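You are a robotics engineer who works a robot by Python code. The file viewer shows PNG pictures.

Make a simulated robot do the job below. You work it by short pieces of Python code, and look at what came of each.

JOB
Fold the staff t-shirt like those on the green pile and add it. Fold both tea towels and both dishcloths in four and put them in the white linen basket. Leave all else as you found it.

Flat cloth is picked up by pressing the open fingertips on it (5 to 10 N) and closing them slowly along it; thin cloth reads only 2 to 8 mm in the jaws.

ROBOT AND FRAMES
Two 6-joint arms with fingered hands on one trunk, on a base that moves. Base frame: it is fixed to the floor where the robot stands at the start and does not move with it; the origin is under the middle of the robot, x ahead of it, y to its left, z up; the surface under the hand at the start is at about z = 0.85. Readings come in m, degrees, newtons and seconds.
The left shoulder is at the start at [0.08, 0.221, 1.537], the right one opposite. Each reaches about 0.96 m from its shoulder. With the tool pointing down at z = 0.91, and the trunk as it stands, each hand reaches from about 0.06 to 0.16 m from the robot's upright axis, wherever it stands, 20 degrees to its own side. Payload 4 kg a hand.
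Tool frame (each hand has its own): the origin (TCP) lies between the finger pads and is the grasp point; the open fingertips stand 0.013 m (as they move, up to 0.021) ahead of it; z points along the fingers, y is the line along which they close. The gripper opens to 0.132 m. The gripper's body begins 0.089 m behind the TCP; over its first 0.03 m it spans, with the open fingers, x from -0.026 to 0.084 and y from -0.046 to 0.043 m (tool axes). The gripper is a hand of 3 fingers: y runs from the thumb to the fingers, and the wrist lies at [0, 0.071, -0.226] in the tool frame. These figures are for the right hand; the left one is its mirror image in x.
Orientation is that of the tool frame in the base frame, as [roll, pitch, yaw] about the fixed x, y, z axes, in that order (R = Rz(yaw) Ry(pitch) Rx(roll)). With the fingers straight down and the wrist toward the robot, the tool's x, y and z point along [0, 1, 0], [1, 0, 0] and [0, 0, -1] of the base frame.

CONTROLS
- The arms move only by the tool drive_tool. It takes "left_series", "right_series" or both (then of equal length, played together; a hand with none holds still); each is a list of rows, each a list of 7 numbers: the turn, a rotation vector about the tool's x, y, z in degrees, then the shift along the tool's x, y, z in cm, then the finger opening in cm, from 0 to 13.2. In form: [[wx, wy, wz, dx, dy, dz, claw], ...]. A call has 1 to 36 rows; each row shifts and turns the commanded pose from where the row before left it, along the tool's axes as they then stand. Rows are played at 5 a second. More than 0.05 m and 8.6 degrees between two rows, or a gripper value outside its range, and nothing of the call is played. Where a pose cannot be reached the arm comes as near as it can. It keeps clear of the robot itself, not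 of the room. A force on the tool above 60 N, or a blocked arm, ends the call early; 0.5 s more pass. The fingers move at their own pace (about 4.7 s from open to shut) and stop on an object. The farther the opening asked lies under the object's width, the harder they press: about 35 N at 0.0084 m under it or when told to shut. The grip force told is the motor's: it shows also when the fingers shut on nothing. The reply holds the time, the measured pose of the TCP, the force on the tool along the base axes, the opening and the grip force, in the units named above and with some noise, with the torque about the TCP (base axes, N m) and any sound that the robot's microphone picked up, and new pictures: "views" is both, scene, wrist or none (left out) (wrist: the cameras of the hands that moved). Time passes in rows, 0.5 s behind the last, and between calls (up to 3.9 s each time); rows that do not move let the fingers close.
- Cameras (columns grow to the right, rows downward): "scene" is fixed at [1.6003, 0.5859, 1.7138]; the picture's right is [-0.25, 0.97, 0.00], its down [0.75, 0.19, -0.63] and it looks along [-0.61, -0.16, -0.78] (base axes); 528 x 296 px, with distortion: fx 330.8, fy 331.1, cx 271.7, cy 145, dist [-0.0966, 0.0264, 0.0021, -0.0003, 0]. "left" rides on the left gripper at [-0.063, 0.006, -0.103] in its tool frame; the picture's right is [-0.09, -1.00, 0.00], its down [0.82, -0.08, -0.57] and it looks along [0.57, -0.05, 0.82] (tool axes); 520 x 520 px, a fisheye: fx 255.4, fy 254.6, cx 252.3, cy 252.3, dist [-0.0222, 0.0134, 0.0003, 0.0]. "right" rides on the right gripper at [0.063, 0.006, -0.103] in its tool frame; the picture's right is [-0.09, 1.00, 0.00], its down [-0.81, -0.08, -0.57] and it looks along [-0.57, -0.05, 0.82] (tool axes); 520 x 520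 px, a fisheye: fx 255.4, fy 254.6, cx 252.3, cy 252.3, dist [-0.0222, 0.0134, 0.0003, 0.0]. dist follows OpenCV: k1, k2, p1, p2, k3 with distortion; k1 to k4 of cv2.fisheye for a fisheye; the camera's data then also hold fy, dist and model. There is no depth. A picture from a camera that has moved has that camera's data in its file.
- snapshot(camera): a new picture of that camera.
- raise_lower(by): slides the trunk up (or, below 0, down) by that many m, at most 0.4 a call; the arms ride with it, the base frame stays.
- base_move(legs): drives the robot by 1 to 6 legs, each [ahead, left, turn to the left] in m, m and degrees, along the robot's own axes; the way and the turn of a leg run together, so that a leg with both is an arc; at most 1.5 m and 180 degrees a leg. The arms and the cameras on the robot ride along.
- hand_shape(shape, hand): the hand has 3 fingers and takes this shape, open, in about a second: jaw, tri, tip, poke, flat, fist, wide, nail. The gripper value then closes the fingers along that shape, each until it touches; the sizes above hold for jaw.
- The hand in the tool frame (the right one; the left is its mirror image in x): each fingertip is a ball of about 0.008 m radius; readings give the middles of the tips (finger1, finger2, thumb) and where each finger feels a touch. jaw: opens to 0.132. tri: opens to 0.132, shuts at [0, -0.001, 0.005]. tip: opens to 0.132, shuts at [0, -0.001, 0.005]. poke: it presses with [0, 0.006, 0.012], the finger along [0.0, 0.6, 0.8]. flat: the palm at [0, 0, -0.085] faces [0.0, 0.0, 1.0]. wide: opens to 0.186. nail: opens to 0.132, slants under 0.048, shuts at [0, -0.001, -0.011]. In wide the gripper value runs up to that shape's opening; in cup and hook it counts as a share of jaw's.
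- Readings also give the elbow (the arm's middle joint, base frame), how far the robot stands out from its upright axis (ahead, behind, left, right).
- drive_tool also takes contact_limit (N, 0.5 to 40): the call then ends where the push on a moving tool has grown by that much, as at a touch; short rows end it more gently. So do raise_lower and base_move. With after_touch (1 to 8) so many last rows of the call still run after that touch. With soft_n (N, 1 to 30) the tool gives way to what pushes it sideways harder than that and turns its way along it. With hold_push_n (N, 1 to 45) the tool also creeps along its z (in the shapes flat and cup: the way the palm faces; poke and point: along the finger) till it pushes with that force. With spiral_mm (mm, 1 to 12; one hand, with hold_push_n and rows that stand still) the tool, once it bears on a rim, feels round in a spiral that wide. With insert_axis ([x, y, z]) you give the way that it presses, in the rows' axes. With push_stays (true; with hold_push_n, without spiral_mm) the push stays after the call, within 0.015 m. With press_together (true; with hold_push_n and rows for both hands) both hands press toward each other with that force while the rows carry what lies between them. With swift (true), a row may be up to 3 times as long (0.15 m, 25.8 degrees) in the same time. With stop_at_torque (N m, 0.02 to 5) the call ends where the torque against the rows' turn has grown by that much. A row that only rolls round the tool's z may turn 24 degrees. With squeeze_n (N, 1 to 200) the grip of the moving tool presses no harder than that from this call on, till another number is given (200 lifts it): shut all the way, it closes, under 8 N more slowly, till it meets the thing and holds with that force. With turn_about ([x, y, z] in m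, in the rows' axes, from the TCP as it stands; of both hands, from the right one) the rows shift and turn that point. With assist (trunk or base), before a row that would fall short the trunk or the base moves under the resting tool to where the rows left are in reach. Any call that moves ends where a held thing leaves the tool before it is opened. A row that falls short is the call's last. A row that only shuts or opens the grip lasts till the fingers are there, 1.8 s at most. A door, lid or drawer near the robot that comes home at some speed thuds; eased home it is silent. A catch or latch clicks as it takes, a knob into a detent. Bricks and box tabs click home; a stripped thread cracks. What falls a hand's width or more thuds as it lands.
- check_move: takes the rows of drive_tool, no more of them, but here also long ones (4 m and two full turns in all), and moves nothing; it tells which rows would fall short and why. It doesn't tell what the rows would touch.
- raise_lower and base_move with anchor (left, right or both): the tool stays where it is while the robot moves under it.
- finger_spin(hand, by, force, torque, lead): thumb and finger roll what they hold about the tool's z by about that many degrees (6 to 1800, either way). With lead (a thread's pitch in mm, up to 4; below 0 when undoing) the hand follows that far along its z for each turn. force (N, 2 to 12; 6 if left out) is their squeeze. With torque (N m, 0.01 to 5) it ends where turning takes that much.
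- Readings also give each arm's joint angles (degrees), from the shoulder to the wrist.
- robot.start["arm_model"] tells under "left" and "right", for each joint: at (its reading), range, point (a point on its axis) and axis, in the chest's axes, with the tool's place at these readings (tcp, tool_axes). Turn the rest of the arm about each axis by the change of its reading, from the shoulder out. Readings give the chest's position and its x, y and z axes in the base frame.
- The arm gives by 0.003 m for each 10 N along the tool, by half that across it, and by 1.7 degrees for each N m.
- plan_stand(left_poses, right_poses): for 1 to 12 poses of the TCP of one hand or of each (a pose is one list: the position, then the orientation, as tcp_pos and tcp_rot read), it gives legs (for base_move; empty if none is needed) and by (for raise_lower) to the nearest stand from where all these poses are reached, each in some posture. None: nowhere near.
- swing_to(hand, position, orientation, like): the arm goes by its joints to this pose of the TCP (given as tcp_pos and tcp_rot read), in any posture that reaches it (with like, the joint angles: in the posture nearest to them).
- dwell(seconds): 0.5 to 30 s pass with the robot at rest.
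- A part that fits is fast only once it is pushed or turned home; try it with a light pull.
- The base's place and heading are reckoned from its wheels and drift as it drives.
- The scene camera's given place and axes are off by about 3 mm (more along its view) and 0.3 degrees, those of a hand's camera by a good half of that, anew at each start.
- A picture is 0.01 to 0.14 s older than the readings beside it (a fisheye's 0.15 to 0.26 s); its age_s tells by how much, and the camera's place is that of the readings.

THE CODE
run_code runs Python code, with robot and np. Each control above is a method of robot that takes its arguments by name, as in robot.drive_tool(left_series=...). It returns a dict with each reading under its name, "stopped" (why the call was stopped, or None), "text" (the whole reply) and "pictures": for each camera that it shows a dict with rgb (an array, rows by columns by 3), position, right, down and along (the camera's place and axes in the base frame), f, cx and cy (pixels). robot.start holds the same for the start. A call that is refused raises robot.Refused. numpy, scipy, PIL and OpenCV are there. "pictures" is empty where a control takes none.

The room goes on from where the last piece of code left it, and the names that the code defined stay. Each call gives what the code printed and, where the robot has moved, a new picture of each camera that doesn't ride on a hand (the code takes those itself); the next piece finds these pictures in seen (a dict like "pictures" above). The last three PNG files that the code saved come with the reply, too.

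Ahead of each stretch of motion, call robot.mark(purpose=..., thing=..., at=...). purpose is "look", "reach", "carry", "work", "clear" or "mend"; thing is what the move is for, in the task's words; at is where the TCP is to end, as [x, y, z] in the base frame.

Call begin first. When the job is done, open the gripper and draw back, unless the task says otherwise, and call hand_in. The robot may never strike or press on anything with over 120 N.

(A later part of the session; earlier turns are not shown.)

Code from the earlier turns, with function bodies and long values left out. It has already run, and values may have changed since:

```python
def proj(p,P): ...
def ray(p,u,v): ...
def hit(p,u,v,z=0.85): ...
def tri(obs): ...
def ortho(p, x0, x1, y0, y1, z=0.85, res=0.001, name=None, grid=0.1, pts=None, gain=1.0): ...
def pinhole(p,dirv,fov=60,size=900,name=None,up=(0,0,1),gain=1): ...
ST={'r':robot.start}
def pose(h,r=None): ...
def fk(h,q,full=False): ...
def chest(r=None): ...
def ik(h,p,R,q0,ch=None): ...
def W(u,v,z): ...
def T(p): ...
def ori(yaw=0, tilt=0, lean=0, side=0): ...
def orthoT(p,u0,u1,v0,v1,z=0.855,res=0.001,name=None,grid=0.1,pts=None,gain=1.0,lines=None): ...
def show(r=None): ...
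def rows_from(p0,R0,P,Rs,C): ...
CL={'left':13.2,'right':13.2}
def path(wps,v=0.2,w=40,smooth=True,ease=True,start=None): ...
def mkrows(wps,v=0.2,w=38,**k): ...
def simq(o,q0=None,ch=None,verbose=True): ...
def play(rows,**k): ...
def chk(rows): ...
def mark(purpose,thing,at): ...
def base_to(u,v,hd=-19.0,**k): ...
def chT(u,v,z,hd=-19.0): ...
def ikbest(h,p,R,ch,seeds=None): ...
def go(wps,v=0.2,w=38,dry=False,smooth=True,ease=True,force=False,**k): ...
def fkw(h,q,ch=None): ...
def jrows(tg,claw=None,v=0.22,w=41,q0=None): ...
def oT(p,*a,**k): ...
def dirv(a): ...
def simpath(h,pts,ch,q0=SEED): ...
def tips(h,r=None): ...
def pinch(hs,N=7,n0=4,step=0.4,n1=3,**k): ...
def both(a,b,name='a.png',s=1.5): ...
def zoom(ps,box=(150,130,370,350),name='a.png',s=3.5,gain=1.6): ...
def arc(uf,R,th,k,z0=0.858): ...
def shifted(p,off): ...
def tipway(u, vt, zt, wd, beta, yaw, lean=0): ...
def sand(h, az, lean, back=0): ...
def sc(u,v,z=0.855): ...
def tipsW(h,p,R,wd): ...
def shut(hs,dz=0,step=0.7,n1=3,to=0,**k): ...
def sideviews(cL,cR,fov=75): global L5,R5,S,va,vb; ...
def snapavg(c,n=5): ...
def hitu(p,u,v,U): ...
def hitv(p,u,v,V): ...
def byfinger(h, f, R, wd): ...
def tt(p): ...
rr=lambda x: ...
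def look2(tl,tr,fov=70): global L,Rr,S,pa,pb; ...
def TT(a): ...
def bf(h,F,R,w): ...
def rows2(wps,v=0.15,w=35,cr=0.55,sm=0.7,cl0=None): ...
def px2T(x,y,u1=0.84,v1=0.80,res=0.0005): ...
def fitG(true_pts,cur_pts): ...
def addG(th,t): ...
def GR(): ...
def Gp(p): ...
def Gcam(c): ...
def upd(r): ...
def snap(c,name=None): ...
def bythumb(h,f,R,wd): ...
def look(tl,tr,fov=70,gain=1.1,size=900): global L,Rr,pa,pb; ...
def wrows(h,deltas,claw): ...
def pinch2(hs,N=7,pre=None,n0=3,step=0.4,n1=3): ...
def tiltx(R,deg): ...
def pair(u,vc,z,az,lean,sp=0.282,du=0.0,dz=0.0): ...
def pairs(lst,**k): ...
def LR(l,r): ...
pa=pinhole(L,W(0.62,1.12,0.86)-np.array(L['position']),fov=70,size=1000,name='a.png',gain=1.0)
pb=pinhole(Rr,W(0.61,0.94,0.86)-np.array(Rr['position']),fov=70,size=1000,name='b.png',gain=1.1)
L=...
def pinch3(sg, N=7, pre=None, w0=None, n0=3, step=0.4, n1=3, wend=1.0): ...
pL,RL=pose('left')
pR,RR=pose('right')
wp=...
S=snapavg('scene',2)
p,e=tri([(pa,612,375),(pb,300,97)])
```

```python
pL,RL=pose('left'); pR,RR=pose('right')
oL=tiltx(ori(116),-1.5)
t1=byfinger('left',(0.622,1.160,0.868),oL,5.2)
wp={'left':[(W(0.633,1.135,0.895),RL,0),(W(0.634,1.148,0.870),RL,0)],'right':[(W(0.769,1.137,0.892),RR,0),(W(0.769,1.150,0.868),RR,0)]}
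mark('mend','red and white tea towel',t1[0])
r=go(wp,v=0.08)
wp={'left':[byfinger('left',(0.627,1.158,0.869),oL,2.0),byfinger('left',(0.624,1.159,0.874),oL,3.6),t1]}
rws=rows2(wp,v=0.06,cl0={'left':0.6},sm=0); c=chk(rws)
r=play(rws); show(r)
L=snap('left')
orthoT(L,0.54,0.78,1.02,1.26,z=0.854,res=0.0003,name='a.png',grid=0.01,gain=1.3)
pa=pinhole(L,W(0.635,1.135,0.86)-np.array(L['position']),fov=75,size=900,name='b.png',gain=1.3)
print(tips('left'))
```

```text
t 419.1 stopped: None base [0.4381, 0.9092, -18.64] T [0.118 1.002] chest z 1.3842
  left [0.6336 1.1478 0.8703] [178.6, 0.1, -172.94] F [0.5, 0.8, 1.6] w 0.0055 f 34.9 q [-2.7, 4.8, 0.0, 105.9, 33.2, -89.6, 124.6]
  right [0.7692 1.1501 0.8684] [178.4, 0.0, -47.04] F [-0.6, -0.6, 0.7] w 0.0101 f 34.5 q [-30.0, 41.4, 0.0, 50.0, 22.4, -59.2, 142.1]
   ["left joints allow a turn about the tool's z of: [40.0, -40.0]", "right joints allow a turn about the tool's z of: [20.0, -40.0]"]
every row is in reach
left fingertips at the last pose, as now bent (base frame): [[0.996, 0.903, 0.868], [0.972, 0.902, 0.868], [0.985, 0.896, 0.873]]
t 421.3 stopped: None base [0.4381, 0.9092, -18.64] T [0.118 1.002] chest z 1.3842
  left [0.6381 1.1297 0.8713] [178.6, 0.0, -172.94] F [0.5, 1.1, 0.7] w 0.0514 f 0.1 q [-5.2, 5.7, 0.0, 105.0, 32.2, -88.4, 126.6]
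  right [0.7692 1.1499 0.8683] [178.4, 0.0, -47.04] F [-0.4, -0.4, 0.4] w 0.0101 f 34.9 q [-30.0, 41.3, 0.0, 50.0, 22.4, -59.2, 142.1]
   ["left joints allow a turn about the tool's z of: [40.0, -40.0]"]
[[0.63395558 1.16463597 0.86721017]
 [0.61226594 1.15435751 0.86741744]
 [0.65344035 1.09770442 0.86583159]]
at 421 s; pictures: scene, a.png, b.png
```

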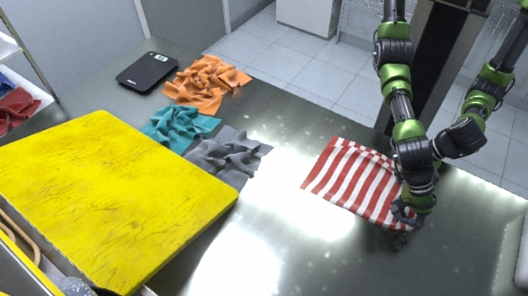

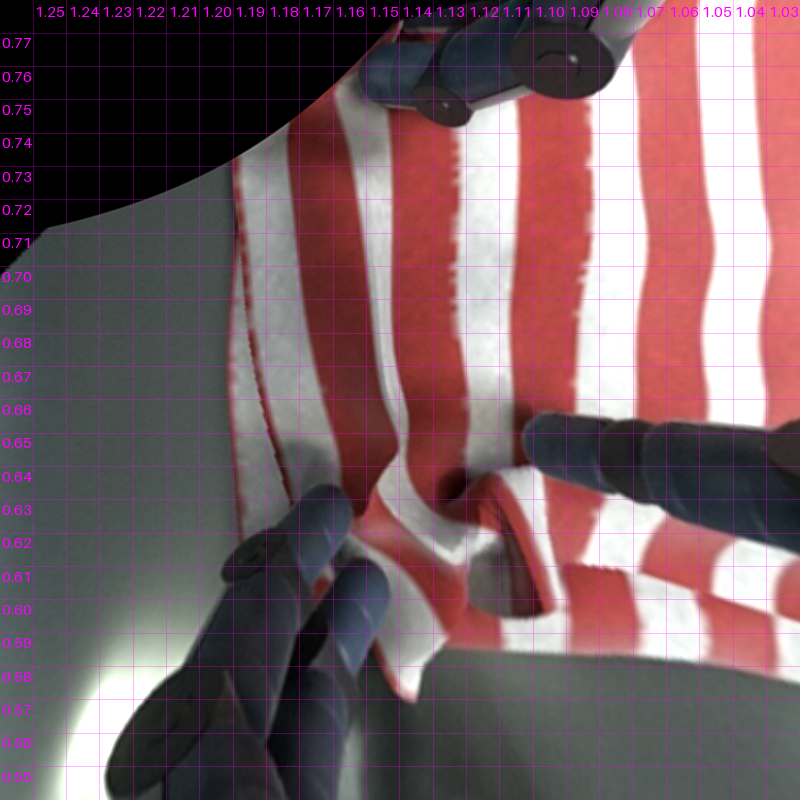

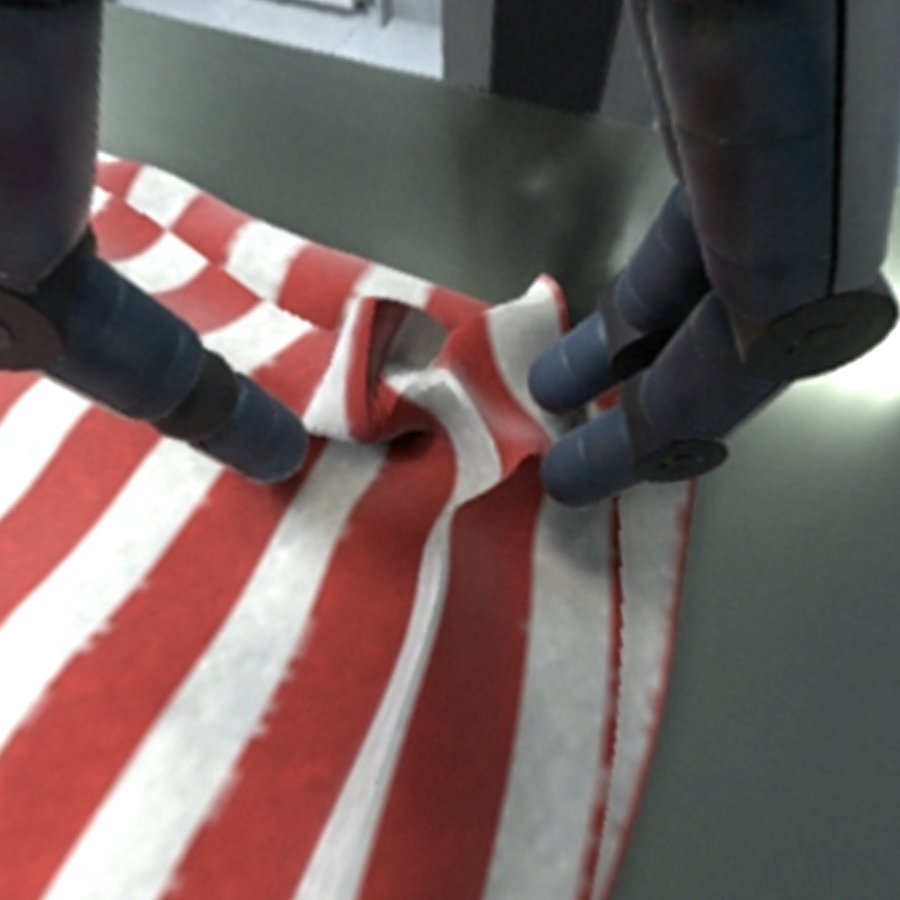

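```python
mark('mend','red and white tea towel',W(0.64,1.123,0.863))
r=pinch3({'left':-0.35},N=8,pre={'left':(0,0,-0.003)},w0={'left':5.2},wend=1.3)
L=snap('left')
pa=pinhole(L,W(0.64,1.125,0.865)-np.array(L['position']),fov=70,size=900,name='b.png',gain=1.3)
print(tips('left'))
```

```text
t 429.2 stopped: None base [0.4381, 0.9092, -18.64] T [0.118 1.002] chest z 1.3842
  left [0.6407 1.1235 0.8633] [178.3, -0.1, -173.04] F [0.3, 0.6, 7.0] w 0.0106 f 35.1 q [-6.1, 6.2, 0.0, 103.0, 31.9, -87.0, 126.6]
  right [0.7687 1.1501 0.8687] [178.4, 0.0, -47.04] F [-0.1, -0.1, -0.3] w 0.0101 f 35.1 q [-30.0, 41.4, 0.0, 49.9, 22.4, -59.2, 142.1]
   ['left_mean force: [0.23, 1.47, 7.11]', 'right_mean force: [0.04, 0.12, 0.07]', "left joints allow a turn about the tool's z of: [50.0, -40.0]"]
[[0.64820591 1.1354781  0.86000013]
 [0.62528248 1.12728278 0.86122198]
 [0.64368619 1.11666656 0.86097895]]
at 429 s; pictures: scene, b.png
```

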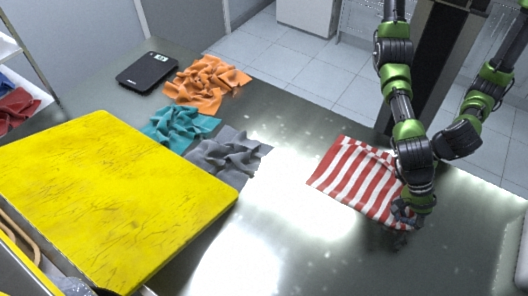

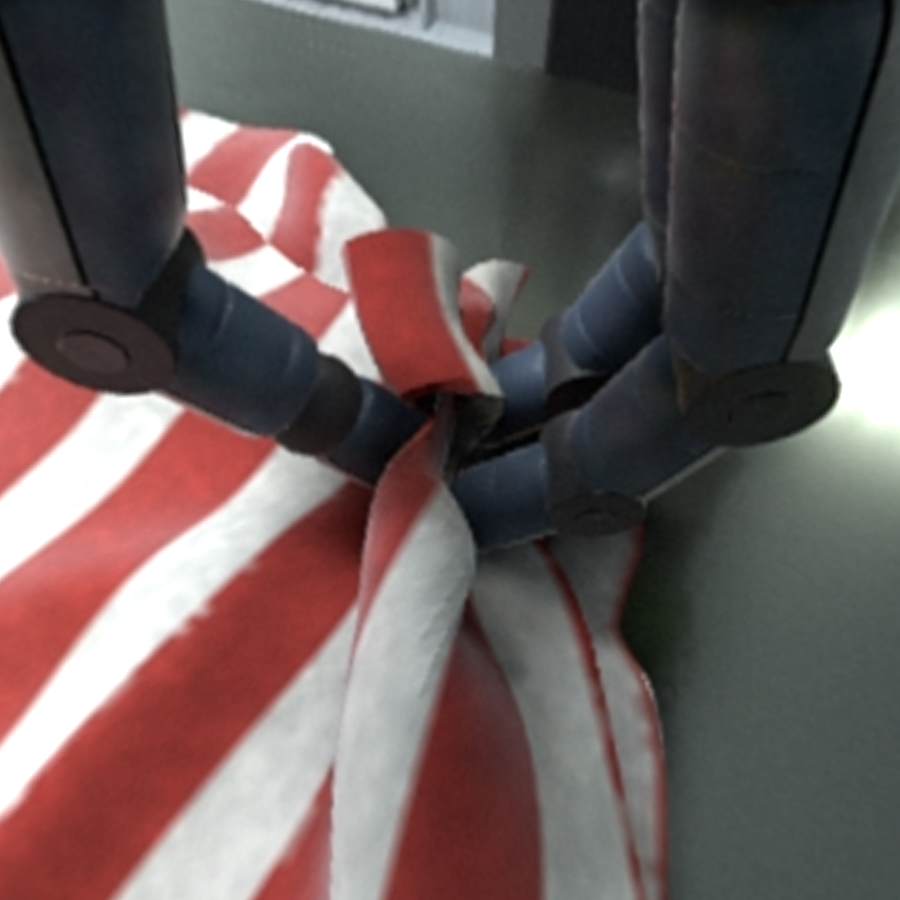

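```python
pL,RL=pose('left'); pR,RR=pose('right')
wp={'left':[(pL+W(0,-0.004,0.015),RL,0),(pL+W(-0.003,-0.03,0.055),RL,0)],'right':[(pR+W(0,-0.004,0.012),RR,0),(pR+W(0.002,-0.035,0.055),RR,0)]}
mark('work','red and white tea towel',W(0.70,1.10,0.92))
r=go(wp,v=0.07)
S=snapavg('scene',2)
look((0.635,1.12,0.875),(0.77,1.12,0.875),fov=80,gain=1.2)
orthoT(S,0.46,1.0,0.75,1.35,z=0.855,res=0.0007,name='o.png',grid=0.05)
```

```text
t 431.4 stopped: None base [0.4381, 0.9092, -18.64] T [0.118 1.002] chest z 1.3842
  left [0.6374 1.0937 0.9151] [178.3, -0.2, -172.94] F [0.3, 0.9, 0.2] w 0.0106 f 34.7 q [-10.2, 8.5, 0.0, 109.2, 30.1, -92.3, 134.3]
  right [0.7709 1.1155 0.9232] [178.4, 0.0, -47.04] F [-0.5, 0.1, -0.3] w 0.0101 f 34.9 q [-27.1, 38.2, 0.0, 64.7, 22.0, -71.0, 144.0]
   ["left joints allow a turn about the tool's z of: [40.0, -40.0]", "right joints allow a turn about the tool's z of: [20.0, -70.0]"]
at 431 s; pictures: scene, a.png, b.png, o.png
```

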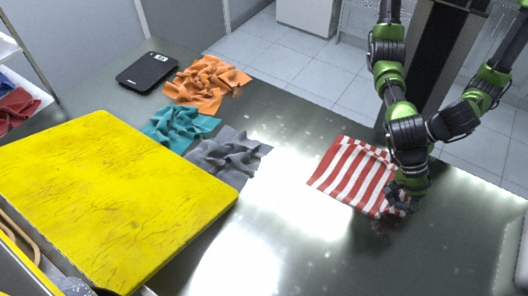

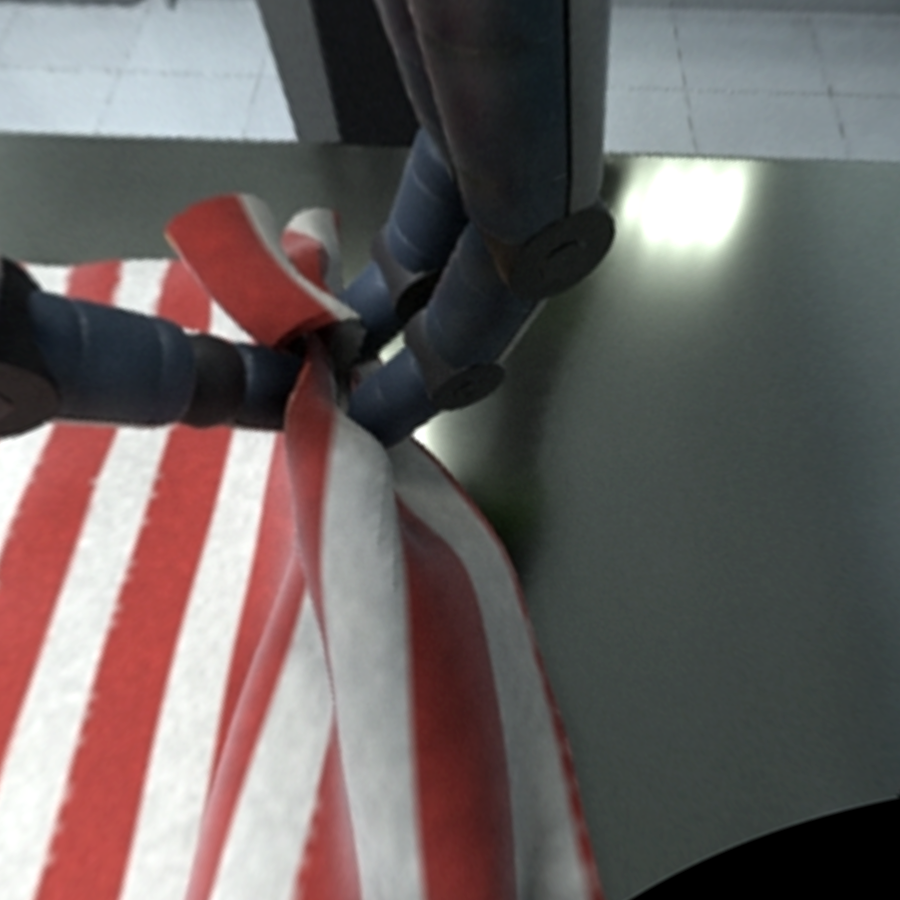

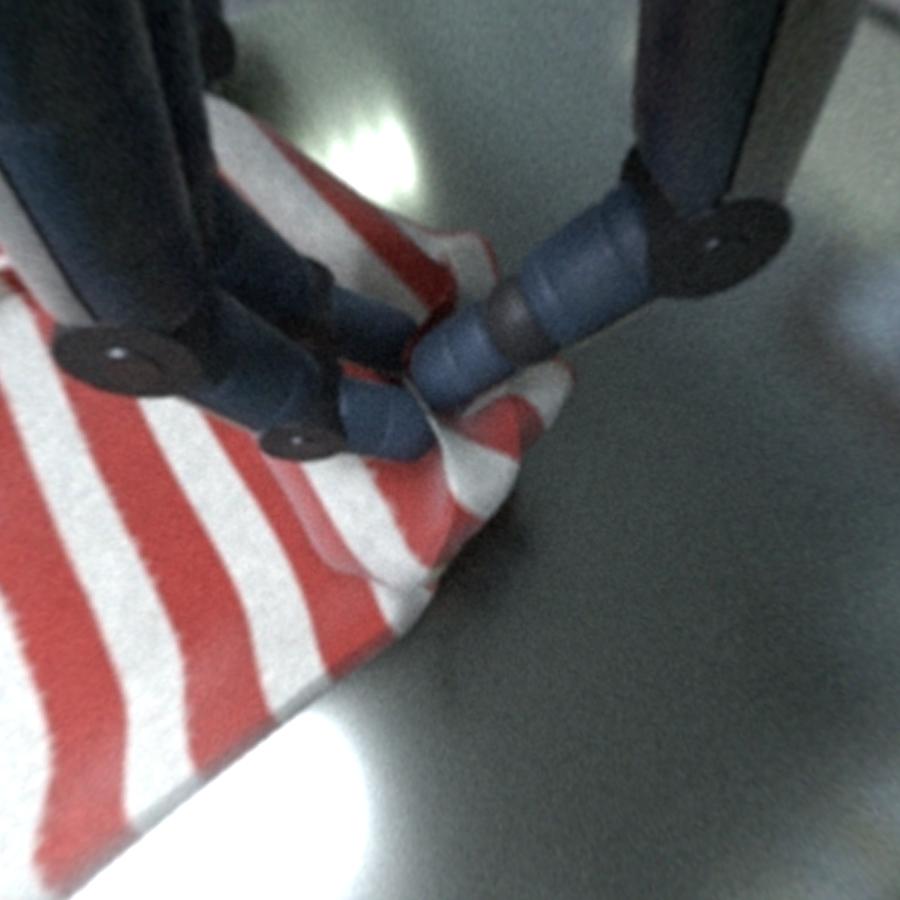

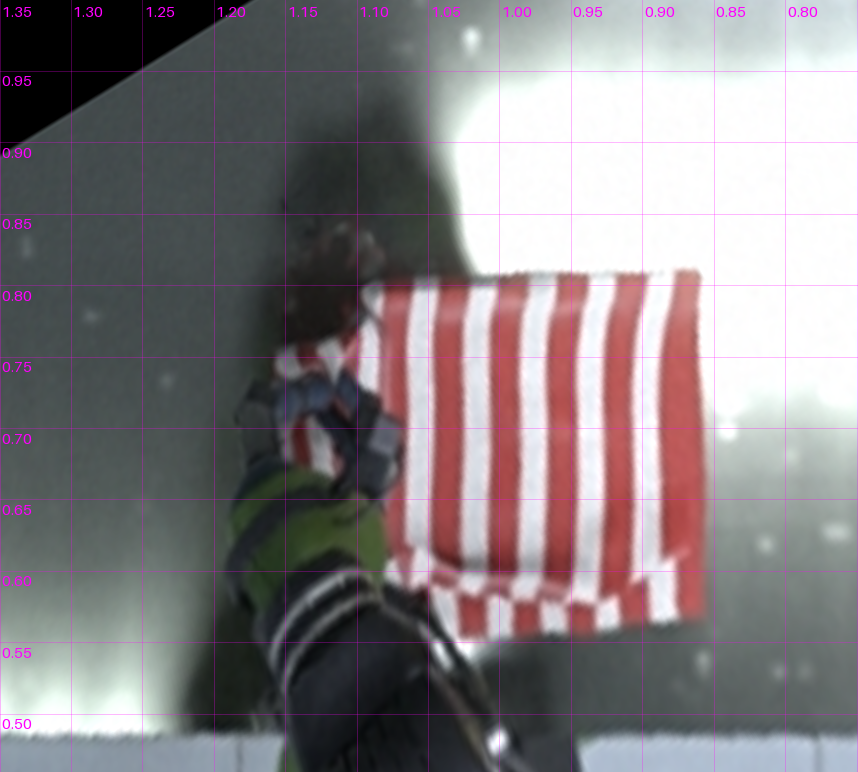

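```python
qL=ST['r']['left_joint angles']; qR=ST['r']['right_joint angles']
ch=chT(0.118,1.002,1.384); print('pick')
simpath('left',[(W(0.605,1.04,0.863),ori(95)),(W(0.62,1.05,1.0),ori(105,0,10)),(W(0.66,1.06,1.14),ori(115,0,28))],ch,qL)
simpath('right',[(W(0.77,1.04,0.863),ori(-95)),(W(0.785,1.05,1.0),ori(-100,0,5)),(W(0.825,1.06,1.14),ori(-105,0,15))],ch,qR)
for bu,bv in [(0.02,1.62),(0.02,1.70)]:
    ch=chT(bu,bv,1.384); print('basket',bu,bv)
    simpath('left',[(W(0.565,1.62,1.14),ori(115,0,28)),(W(0.565,1.66,1.0),ori(105,0,12)),(W(0.565,1.78,0.885),ori(100,0,3))],ch,qL)
    simpath('right',[(W(0.73,1.62,1.14),ori(-105,0,15)),(W(0.73,1.66,1.0),ori(-100,0,8)),(W(0.73,1.78,0.885),ori(-95,0,5))],ch,qR)
```

```text
pick
   left [0.605, 1.04, 0.863] [-15, 7, 0, 101, 37, -92, 117] 0.0
   left [0.62, 1.05, 1.0] [-16, 10, 0, 121, 31, -98, 131] 0.0
   left [0.66, 1.06, 1.14] [-16, 18, 0, 133, 23, -98, 137] 0.0
   right [0.77, 1.04, 0.863] [-18, 37, 0, 55, 37, -77, 110] 0.0
   right [0.785, 1.05, 1.0] [-20, 39, 0, 75, 33, -88, 124] 0.0
   right [0.825, 1.06, 1.14] [-21, 49, 0, 81, 27, -91, 130] 0.0
basket 0.02 1.62
   left [0.565, 1.62, 1.14] [-25, 21, 0, 129, 16, -95, 140] 0.0
   left [0.565, 1.66, 1.0] [-16, 14, 0, 114, 31, -95, 129] 0.0
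   left [0.565, 1.78, 0.885] [1, 11, 0, 99, 40, -98, 108] 0.0
   right [0.73, 1.62, 1.14] [-15, 47, 0, 85, 30, -95, 128] 0.0
   right [0.73, 1.66, 1.0] [-18, 44, 0, 66, 33, -83, 119] 0.0
   right [0.73, 1.78, 0.885] [-27, 62, 0, 12, 41, -51, 101] 0.012
basket 0.02 1.7
   left [0.565, 1.62, 1.14] [-35, 25, 0, 122, 8, -90, 144] 0.0
   left [0.565, 1.66, 1.0] [-25, 18, 0, 109, 25, -89, 135] 0.0
   left [0.565, 1.78, 0.885] [-9, 12, 0, 98, 37, -92, 115] 0.0
   right [0.73, 1.62, 1.14] [-7, 45, 0, 89, 35, -100, 124] 0.0
   right [0.73, 1.66, 1.0] [-11, 40, 0, 72, 36, -89, 115] 0.0
   right [0.73, 1.78, 0.885] [-21, 51, 0, 34, 38, -66, 104] 0.0
at 431 s; pictures: none, as the robot has not moved
```

```python
pL,RL=pose('left'); pR,RR=pose('right')
wp={'left':[(W(0.634,1.135,0.905),RL,0),(W(0.634,1.143,0.875),RL,0)],'right':[(W(0.769,1.160,0.908),RR,0),(W(0.768,1.163,0.875),RR,0)]}
mark('mend','red and white tea towel',W(0.70,1.15,0.875))
r=go(wp,v=0.08)
oL=tiltx(ori(95),-1); oR=tiltx(ori(-95),-1)
wp={'left':[(W(0.634,1.143,0.877),RL,2.6),(W(0.630,1.135,0.915),RL,3.8),(W(0.612,1.06,0.915),ori(100),5.4),(W(0.607,1.045,0.90),oL,5.5)],
    'right':[(W(0.768,1.163,0.877),RR,2.6),(W(0.768,1.150,0.915),RR,3.8),(W(0.770,1.062,0.915),ori(-100),5.4),(W(0.770,1.045,0.90),oR,5.5)]}
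rws=rows2(wp,v=[0.05,0.1,0.14,0.08],cl0={'left':1.0,'right':1.0},sm=0.6); c=chk(rws)
mark('reach','red and white tea towel',W(0.69,1.045,0.90))
if 'fall short' not in c['text']:
    r=play(rws); show(r)
    L=snap('left'); Rr=snap('right'); S=snapavg('scene',2)
    orthoT(L,0.52,0.86,0.83,1.25,z=0.855,res=0.0005,name='a.png',grid=0.02,gain=1.1)
    orthoT(Rr,0.52,0.86,0.83,1.25,z=0.855,res=0.0005,name='b.png',grid=0.02,gain=1.1)
    orthoT(S,0.46,1.0,0.75,1.35,z=0.855,res=0.0007,name='o.png',grid=0.05)
```

```text
t 433.3 stopped: None base [0.4381, 0.9092, -18.64] T [0.118 1.002] chest z 1.3842
  left [0.6339 1.1435 0.8749] [178.3, -0.2, -173.04] F [0.3, 0.4, 1.2] w 0.0106 f 34.6 q [-3.4, 5.3, 0.0, 106.2, 32.8, -90.3, 125.7]
  right [0.7683 1.1629 0.8753] [178.4, 0.0, -46.94] F [-0.1, -0.6, 0.3] w 0.0101 f 34.6 q [-31.0, 42.6, 0.0, 48.9, 21.7, -59.0, 143.3]
   ["left joints allow a turn about the tool's z of: [40.0, -40.0]", "right joints allow a turn about the tool's z of: [20.0, -40.0]"]
every row is in reach
left fingertips at the last pose, as now bent (base frame): [[0.945, 0.83, 0.897], [0.922, 0.835, 0.897], [0.93, 0.816, 0.899]]
right fingertips at the last pose, as now bent (base frame): [[1.097, 0.768, 0.898], [1.074, 0.775, 0.897], [1.09, 0.783, 0.9]]
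t 436.9 stopped: None base [0.4381, 0.9092, -18.64] T [0.118 1.002] chest z 1.3842
  left [0.6072 1.0438 0.9003] [179.2, -0.1, 165.96] F [0.4, 1.0, 1.4] w 0.0545 f 0.0 q [-15.9, 7.8, 0.0, 107.2, 36.6, -97.2, 121.3]
  right [0.7697 1.0446 0.8999] [179.2, 0.1, -24.14] F [-0.2, -0.3, 0.0] w 0.0547 f 0.0 q [-19.1, 35.8, 0.0, 64.9, 35.4, -83.5, 115.7]
   ["left joints allow a turn about the tool's z of: [30.0, -50.0]", "right joints allow a turn about the tool's z of: [50.0, -60.0]"]
at 437 s; pictures: scene, a.png, b.png, o.png
```

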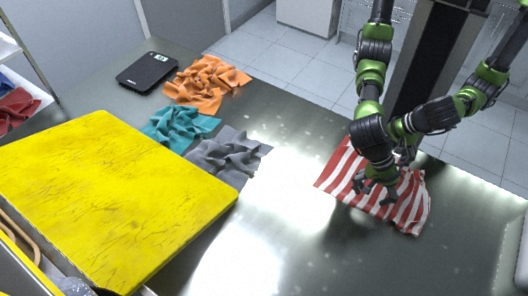

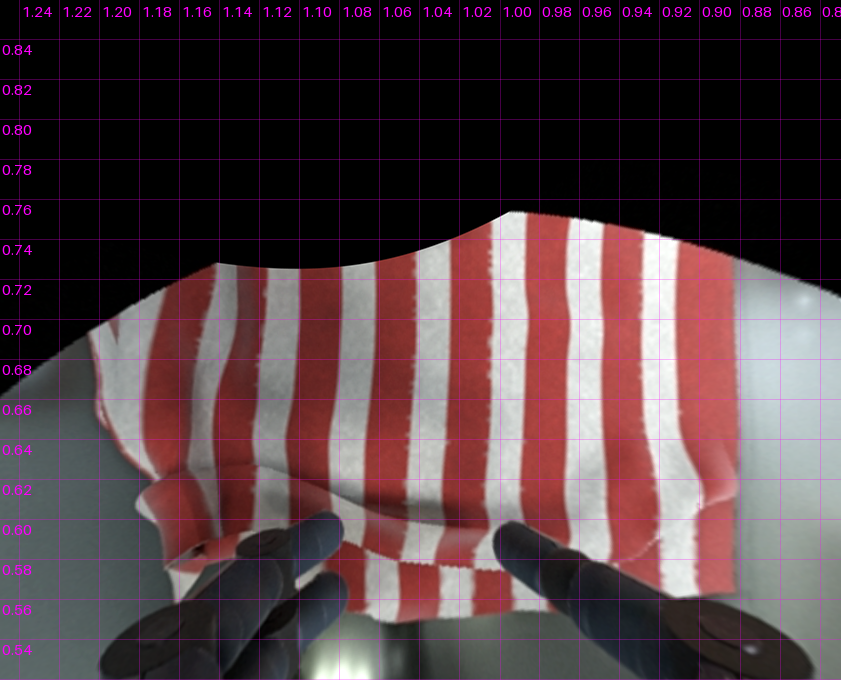

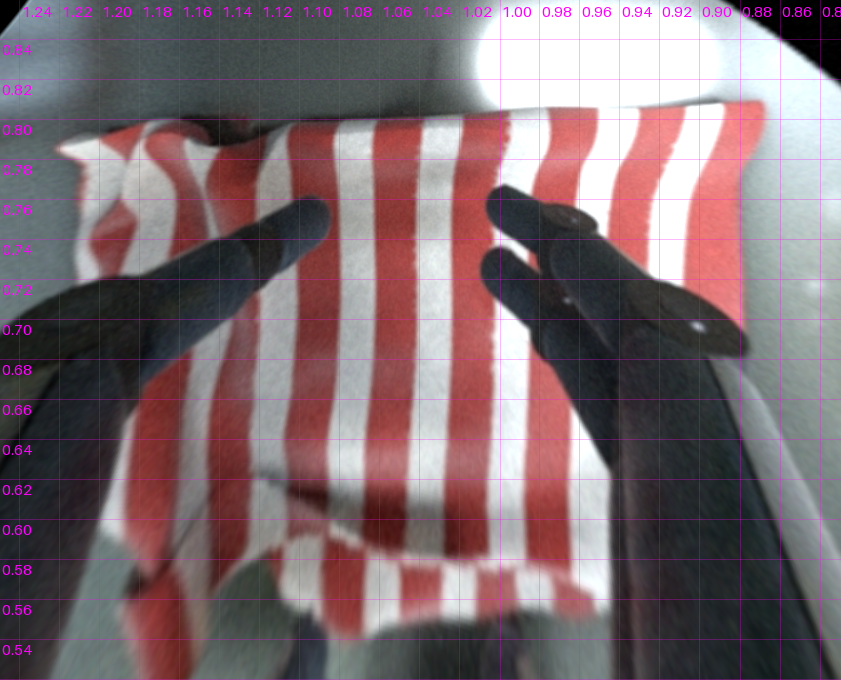

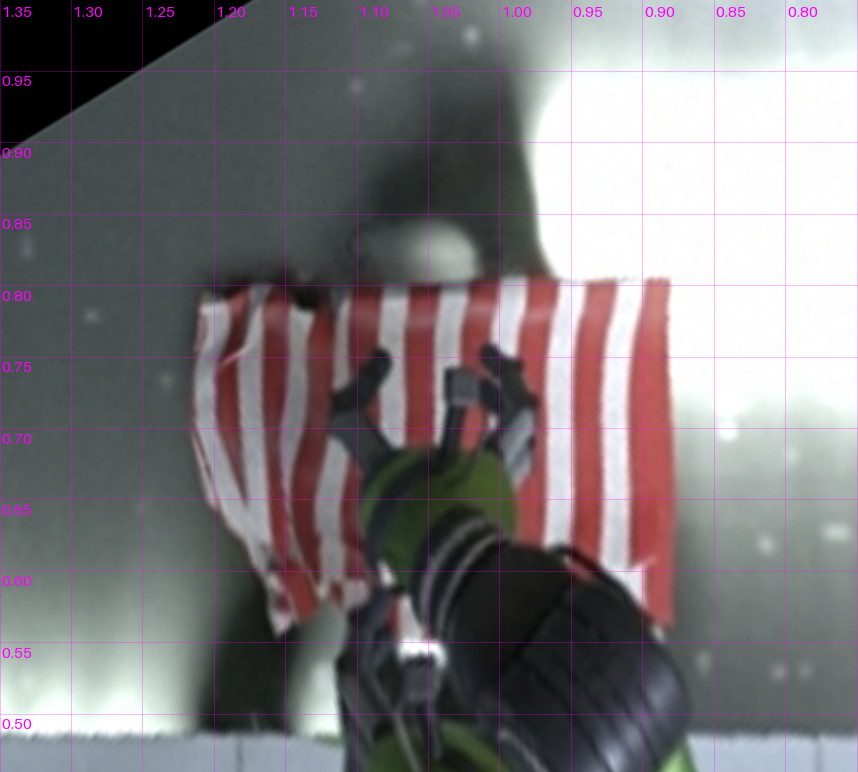

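```python
wp={'left':[(W(0.608,1.060,0.876),oL,5.5)],'right':[(W(0.765,1.063,0.876),oR,5.5)]}
mark('reach','red and white tea towel',W(0.686,1.061,0.863))
r=go(wp,v=0.08)
r=pinch3({'left':0,'right':0},N=8,pre={'left':(0,0,-0.007),'right':(0,0,-0.007)},wend=1.3)
look((0.61,1.06,0.865),(0.765,1.06,0.865),fov=80,gain=1.2)
```

```text
t 438.4 stopped: None base [0.4381, 0.9092, -18.64] T [0.118 1.002] chest z 1.3842
  left [0.6085 1.0607 0.8754] [179.0, 0.3, 165.96] F [0.2, 0.7, 1.2] w 0.0545 f 0.0 q [-13.8, 6.1, 0.0, 105.1, 36.6, -95.1, 117.1]
  right [0.7652 1.0633 0.8755] [178.8, -0.2, -23.74] F [-0.7, -0.5, -0.6] w 0.0547 f 0.1 q [-21.1, 36.1, 0.0, 60.3, 34.9, -79.1, 114.5]
   ["left joints allow a turn about the tool's z of: [30.0, -50.0]", "right joints allow a turn about the tool's z of: [50.0, -50.0]"]
t 448.2 stopped: None base [0.4381, 0.9092, -18.64] T [0.118 1.002] chest z 1.3842
  left [0.6086 1.0601 0.8628] [179.1, 0.6, 166.06] F [1.5, 0.5, 7.3] w 0.0084 f 35.0 q [-13.8, 5.7, 0.0, 103.3, 36.5, -93.1, 115.7]
  right [0.7654 1.0637 0.8627] [178.8, -0.3, -23.74] F [-2.5, 0.0, 7.6] w 0.0082 f 35.0 q [-21.1, 36.5, 0.0, 57.5, 35.2, -77.0, 112.9]
   ['left_mean force: [0.51, 1.03, 7.03]', 'right_mean force: [-0.9, -0.4, 8.04]', "left joints allow a turn about the tool's z of: [30.0, -50.0]", "right joints allow a turn about the tool's z of: [50.0, -50.0]"]
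at 448 s; pictures: scene, a.png, b.png
```

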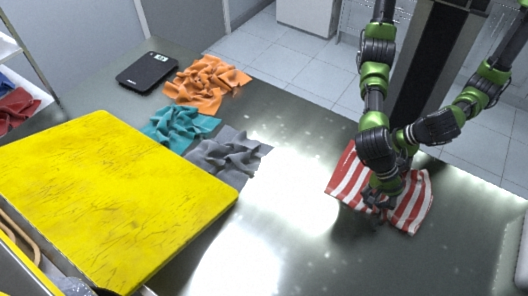

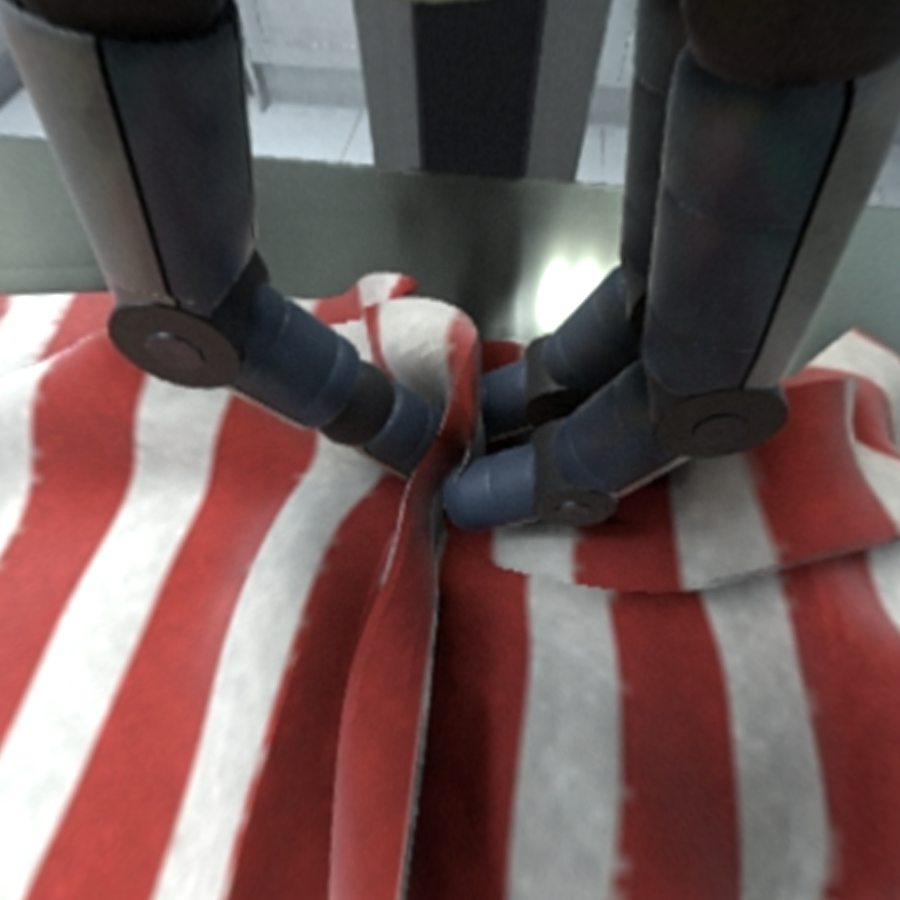

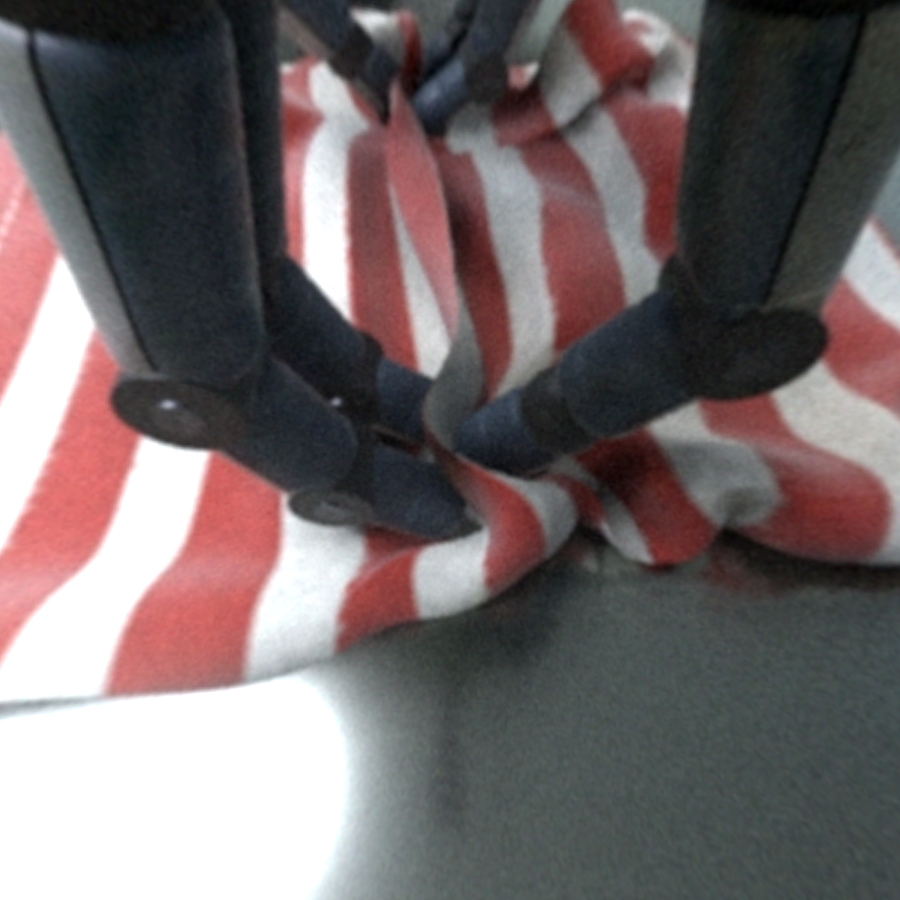

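```python
wp={'left':[(W(0.608,1.060,0.885),oL,0),(W(0.609,1.060,0.945),ori(98,0,4),0)],'right':[(W(0.765,1.063,0.885),oR,0),(W(0.766,1.063,0.945),ori(-96,0,2),0)]}
mark('work','red and white tea towel',W(0.687,1.061,0.945))
r=go(wp,v=0.07)
S=snapavg('scene',3)
look((0.60,1.06,0.88),(0.765,1.06,0.88),fov=90,gain=1.2)
pS=pinhole(S,W(0.70,1.06,0.89)-np.array(S['position']),fov=20,size=900,name='c.png',gain=1.1)
```

```text
t 450.6 stopped: None base [0.4381, 0.9092, -18.64] T [0.118 1.002] chest z 1.3842
  left [0.6091 1.0601 0.9416] [-179.8, 3.5, 168.76] F [1.3, 0.8, 0.5] w 0.0082 f 35.1 q [-14.0, 7.3, 0.0, 115.1, 36.2, -99.7, 123.9]
  right [0.7656 1.0627 0.9409] [-179.6, -1.4, -25.14] F [-1.2, -0.2, 0.1] w 0.0074 f 34.8 q [-20.7, 35.6, 0.0, 71.8, 34.7, -85.9, 120.7]
   ["left joints allow a turn about the tool's z of: [20.0, -50.0]", "right joints allow a turn about the tool's z of: [50.0, -60.0]"]
at 451 s; pictures: scene, a.png, b.png, c.png
```

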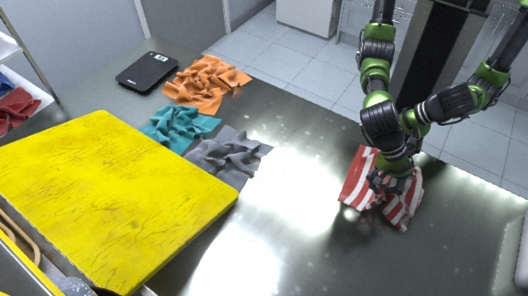

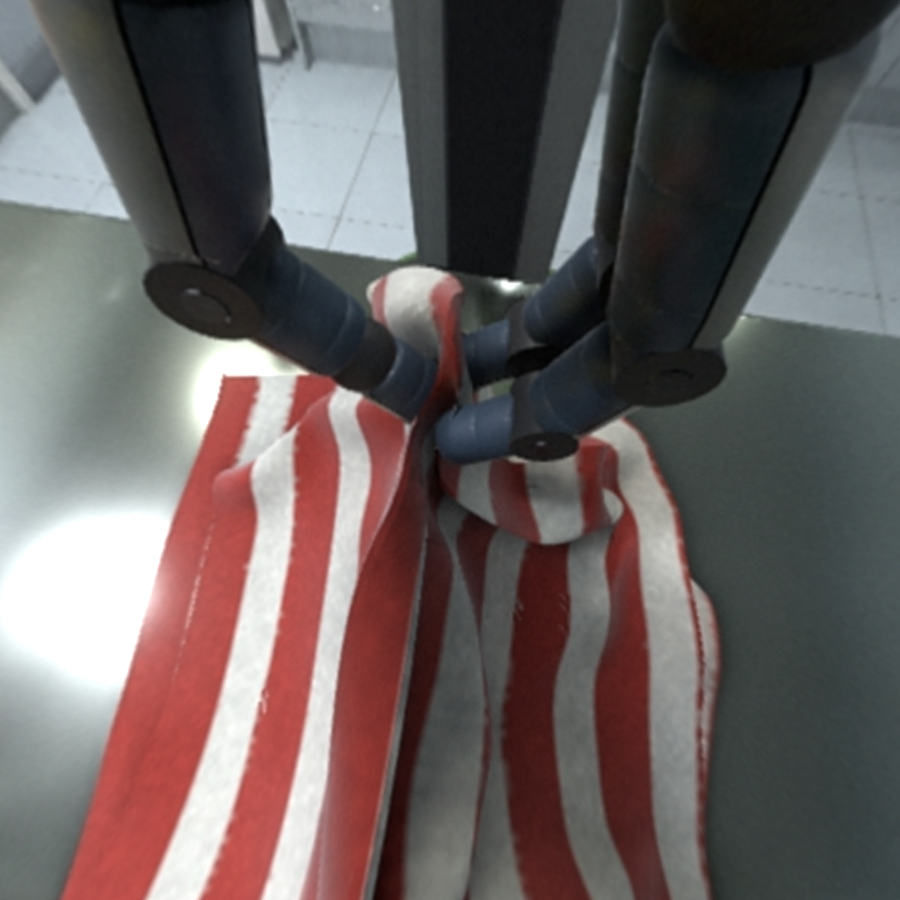

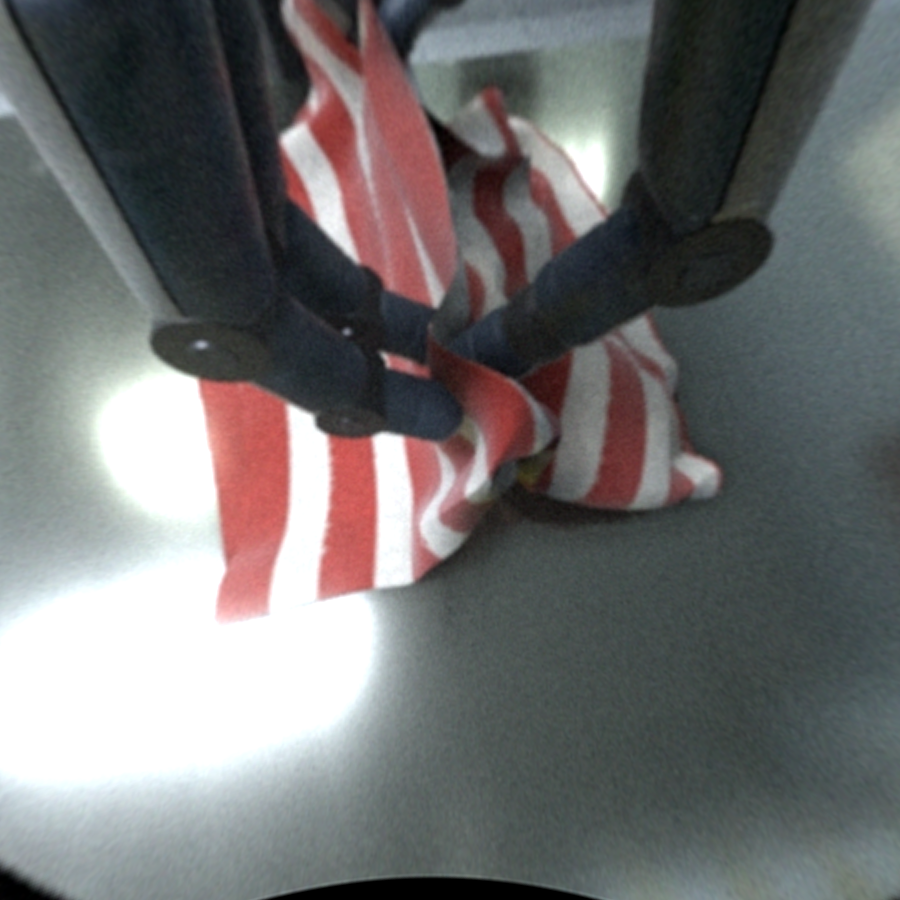

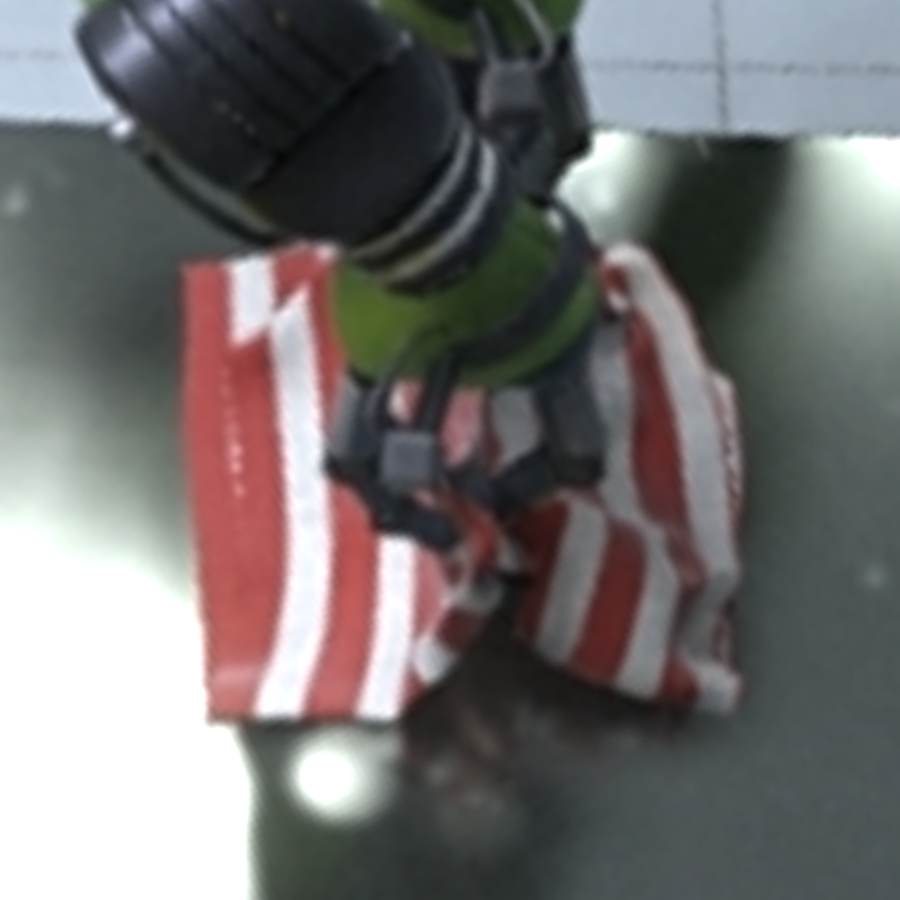

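```python
wp={'left':[(W(0.615,1.06,1.02),ori(104,0,12),0),(W(0.632,1.06,1.14),ori(112,0,27),0)],'right':[(W(0.772,1.063,1.02),ori(-98,0,6),0),(W(0.789,1.063,1.14),ori(-103,0,14),0)]}
mark('work','red and white tea towel',W(0.71,1.061,1.14))
r=go(wp,v=0.12)
S=snapavg('scene',3)
look((0.64,1.06,1.03),(0.74,1.06,1.03),fov=90,gain=1.2)
pS=pinhole(S,W(0.71,1.06,1.03)-np.array(S['position']),fov=25,size=900,name='c.png',gain=1.1)
```

```text
t 453.3 stopped: None base [0.4381, 0.9092, -18.64] T [0.118 1.002] chest z 1.3841
  left [0.632  1.0613 1.1387] [-169.2, 24.7, -174.34] F [4.2, 1.0, -1.9] w 0.0079 f 34.7 q [-18.0, 16.1, 0.0, 139.2, 23.8, -102.7, 137.3]
  right [0.7876 1.0641 1.1406] [-176.9, -13.9, -32.44] F [-3.6, 1.4, -0.4] w 0.0074 f 34.4 q [-22.5, 43.9, 0.0, 91.4, 26.8, -96.9, 133.2]
   ["left joints allow a turn about the tool's z of: [20.0, -40.0]", "right joints allow a turn about the tool's z of: [30.0, -40.0]"]
at 454 s; pictures: scene, a.png, b.png, c.png
```

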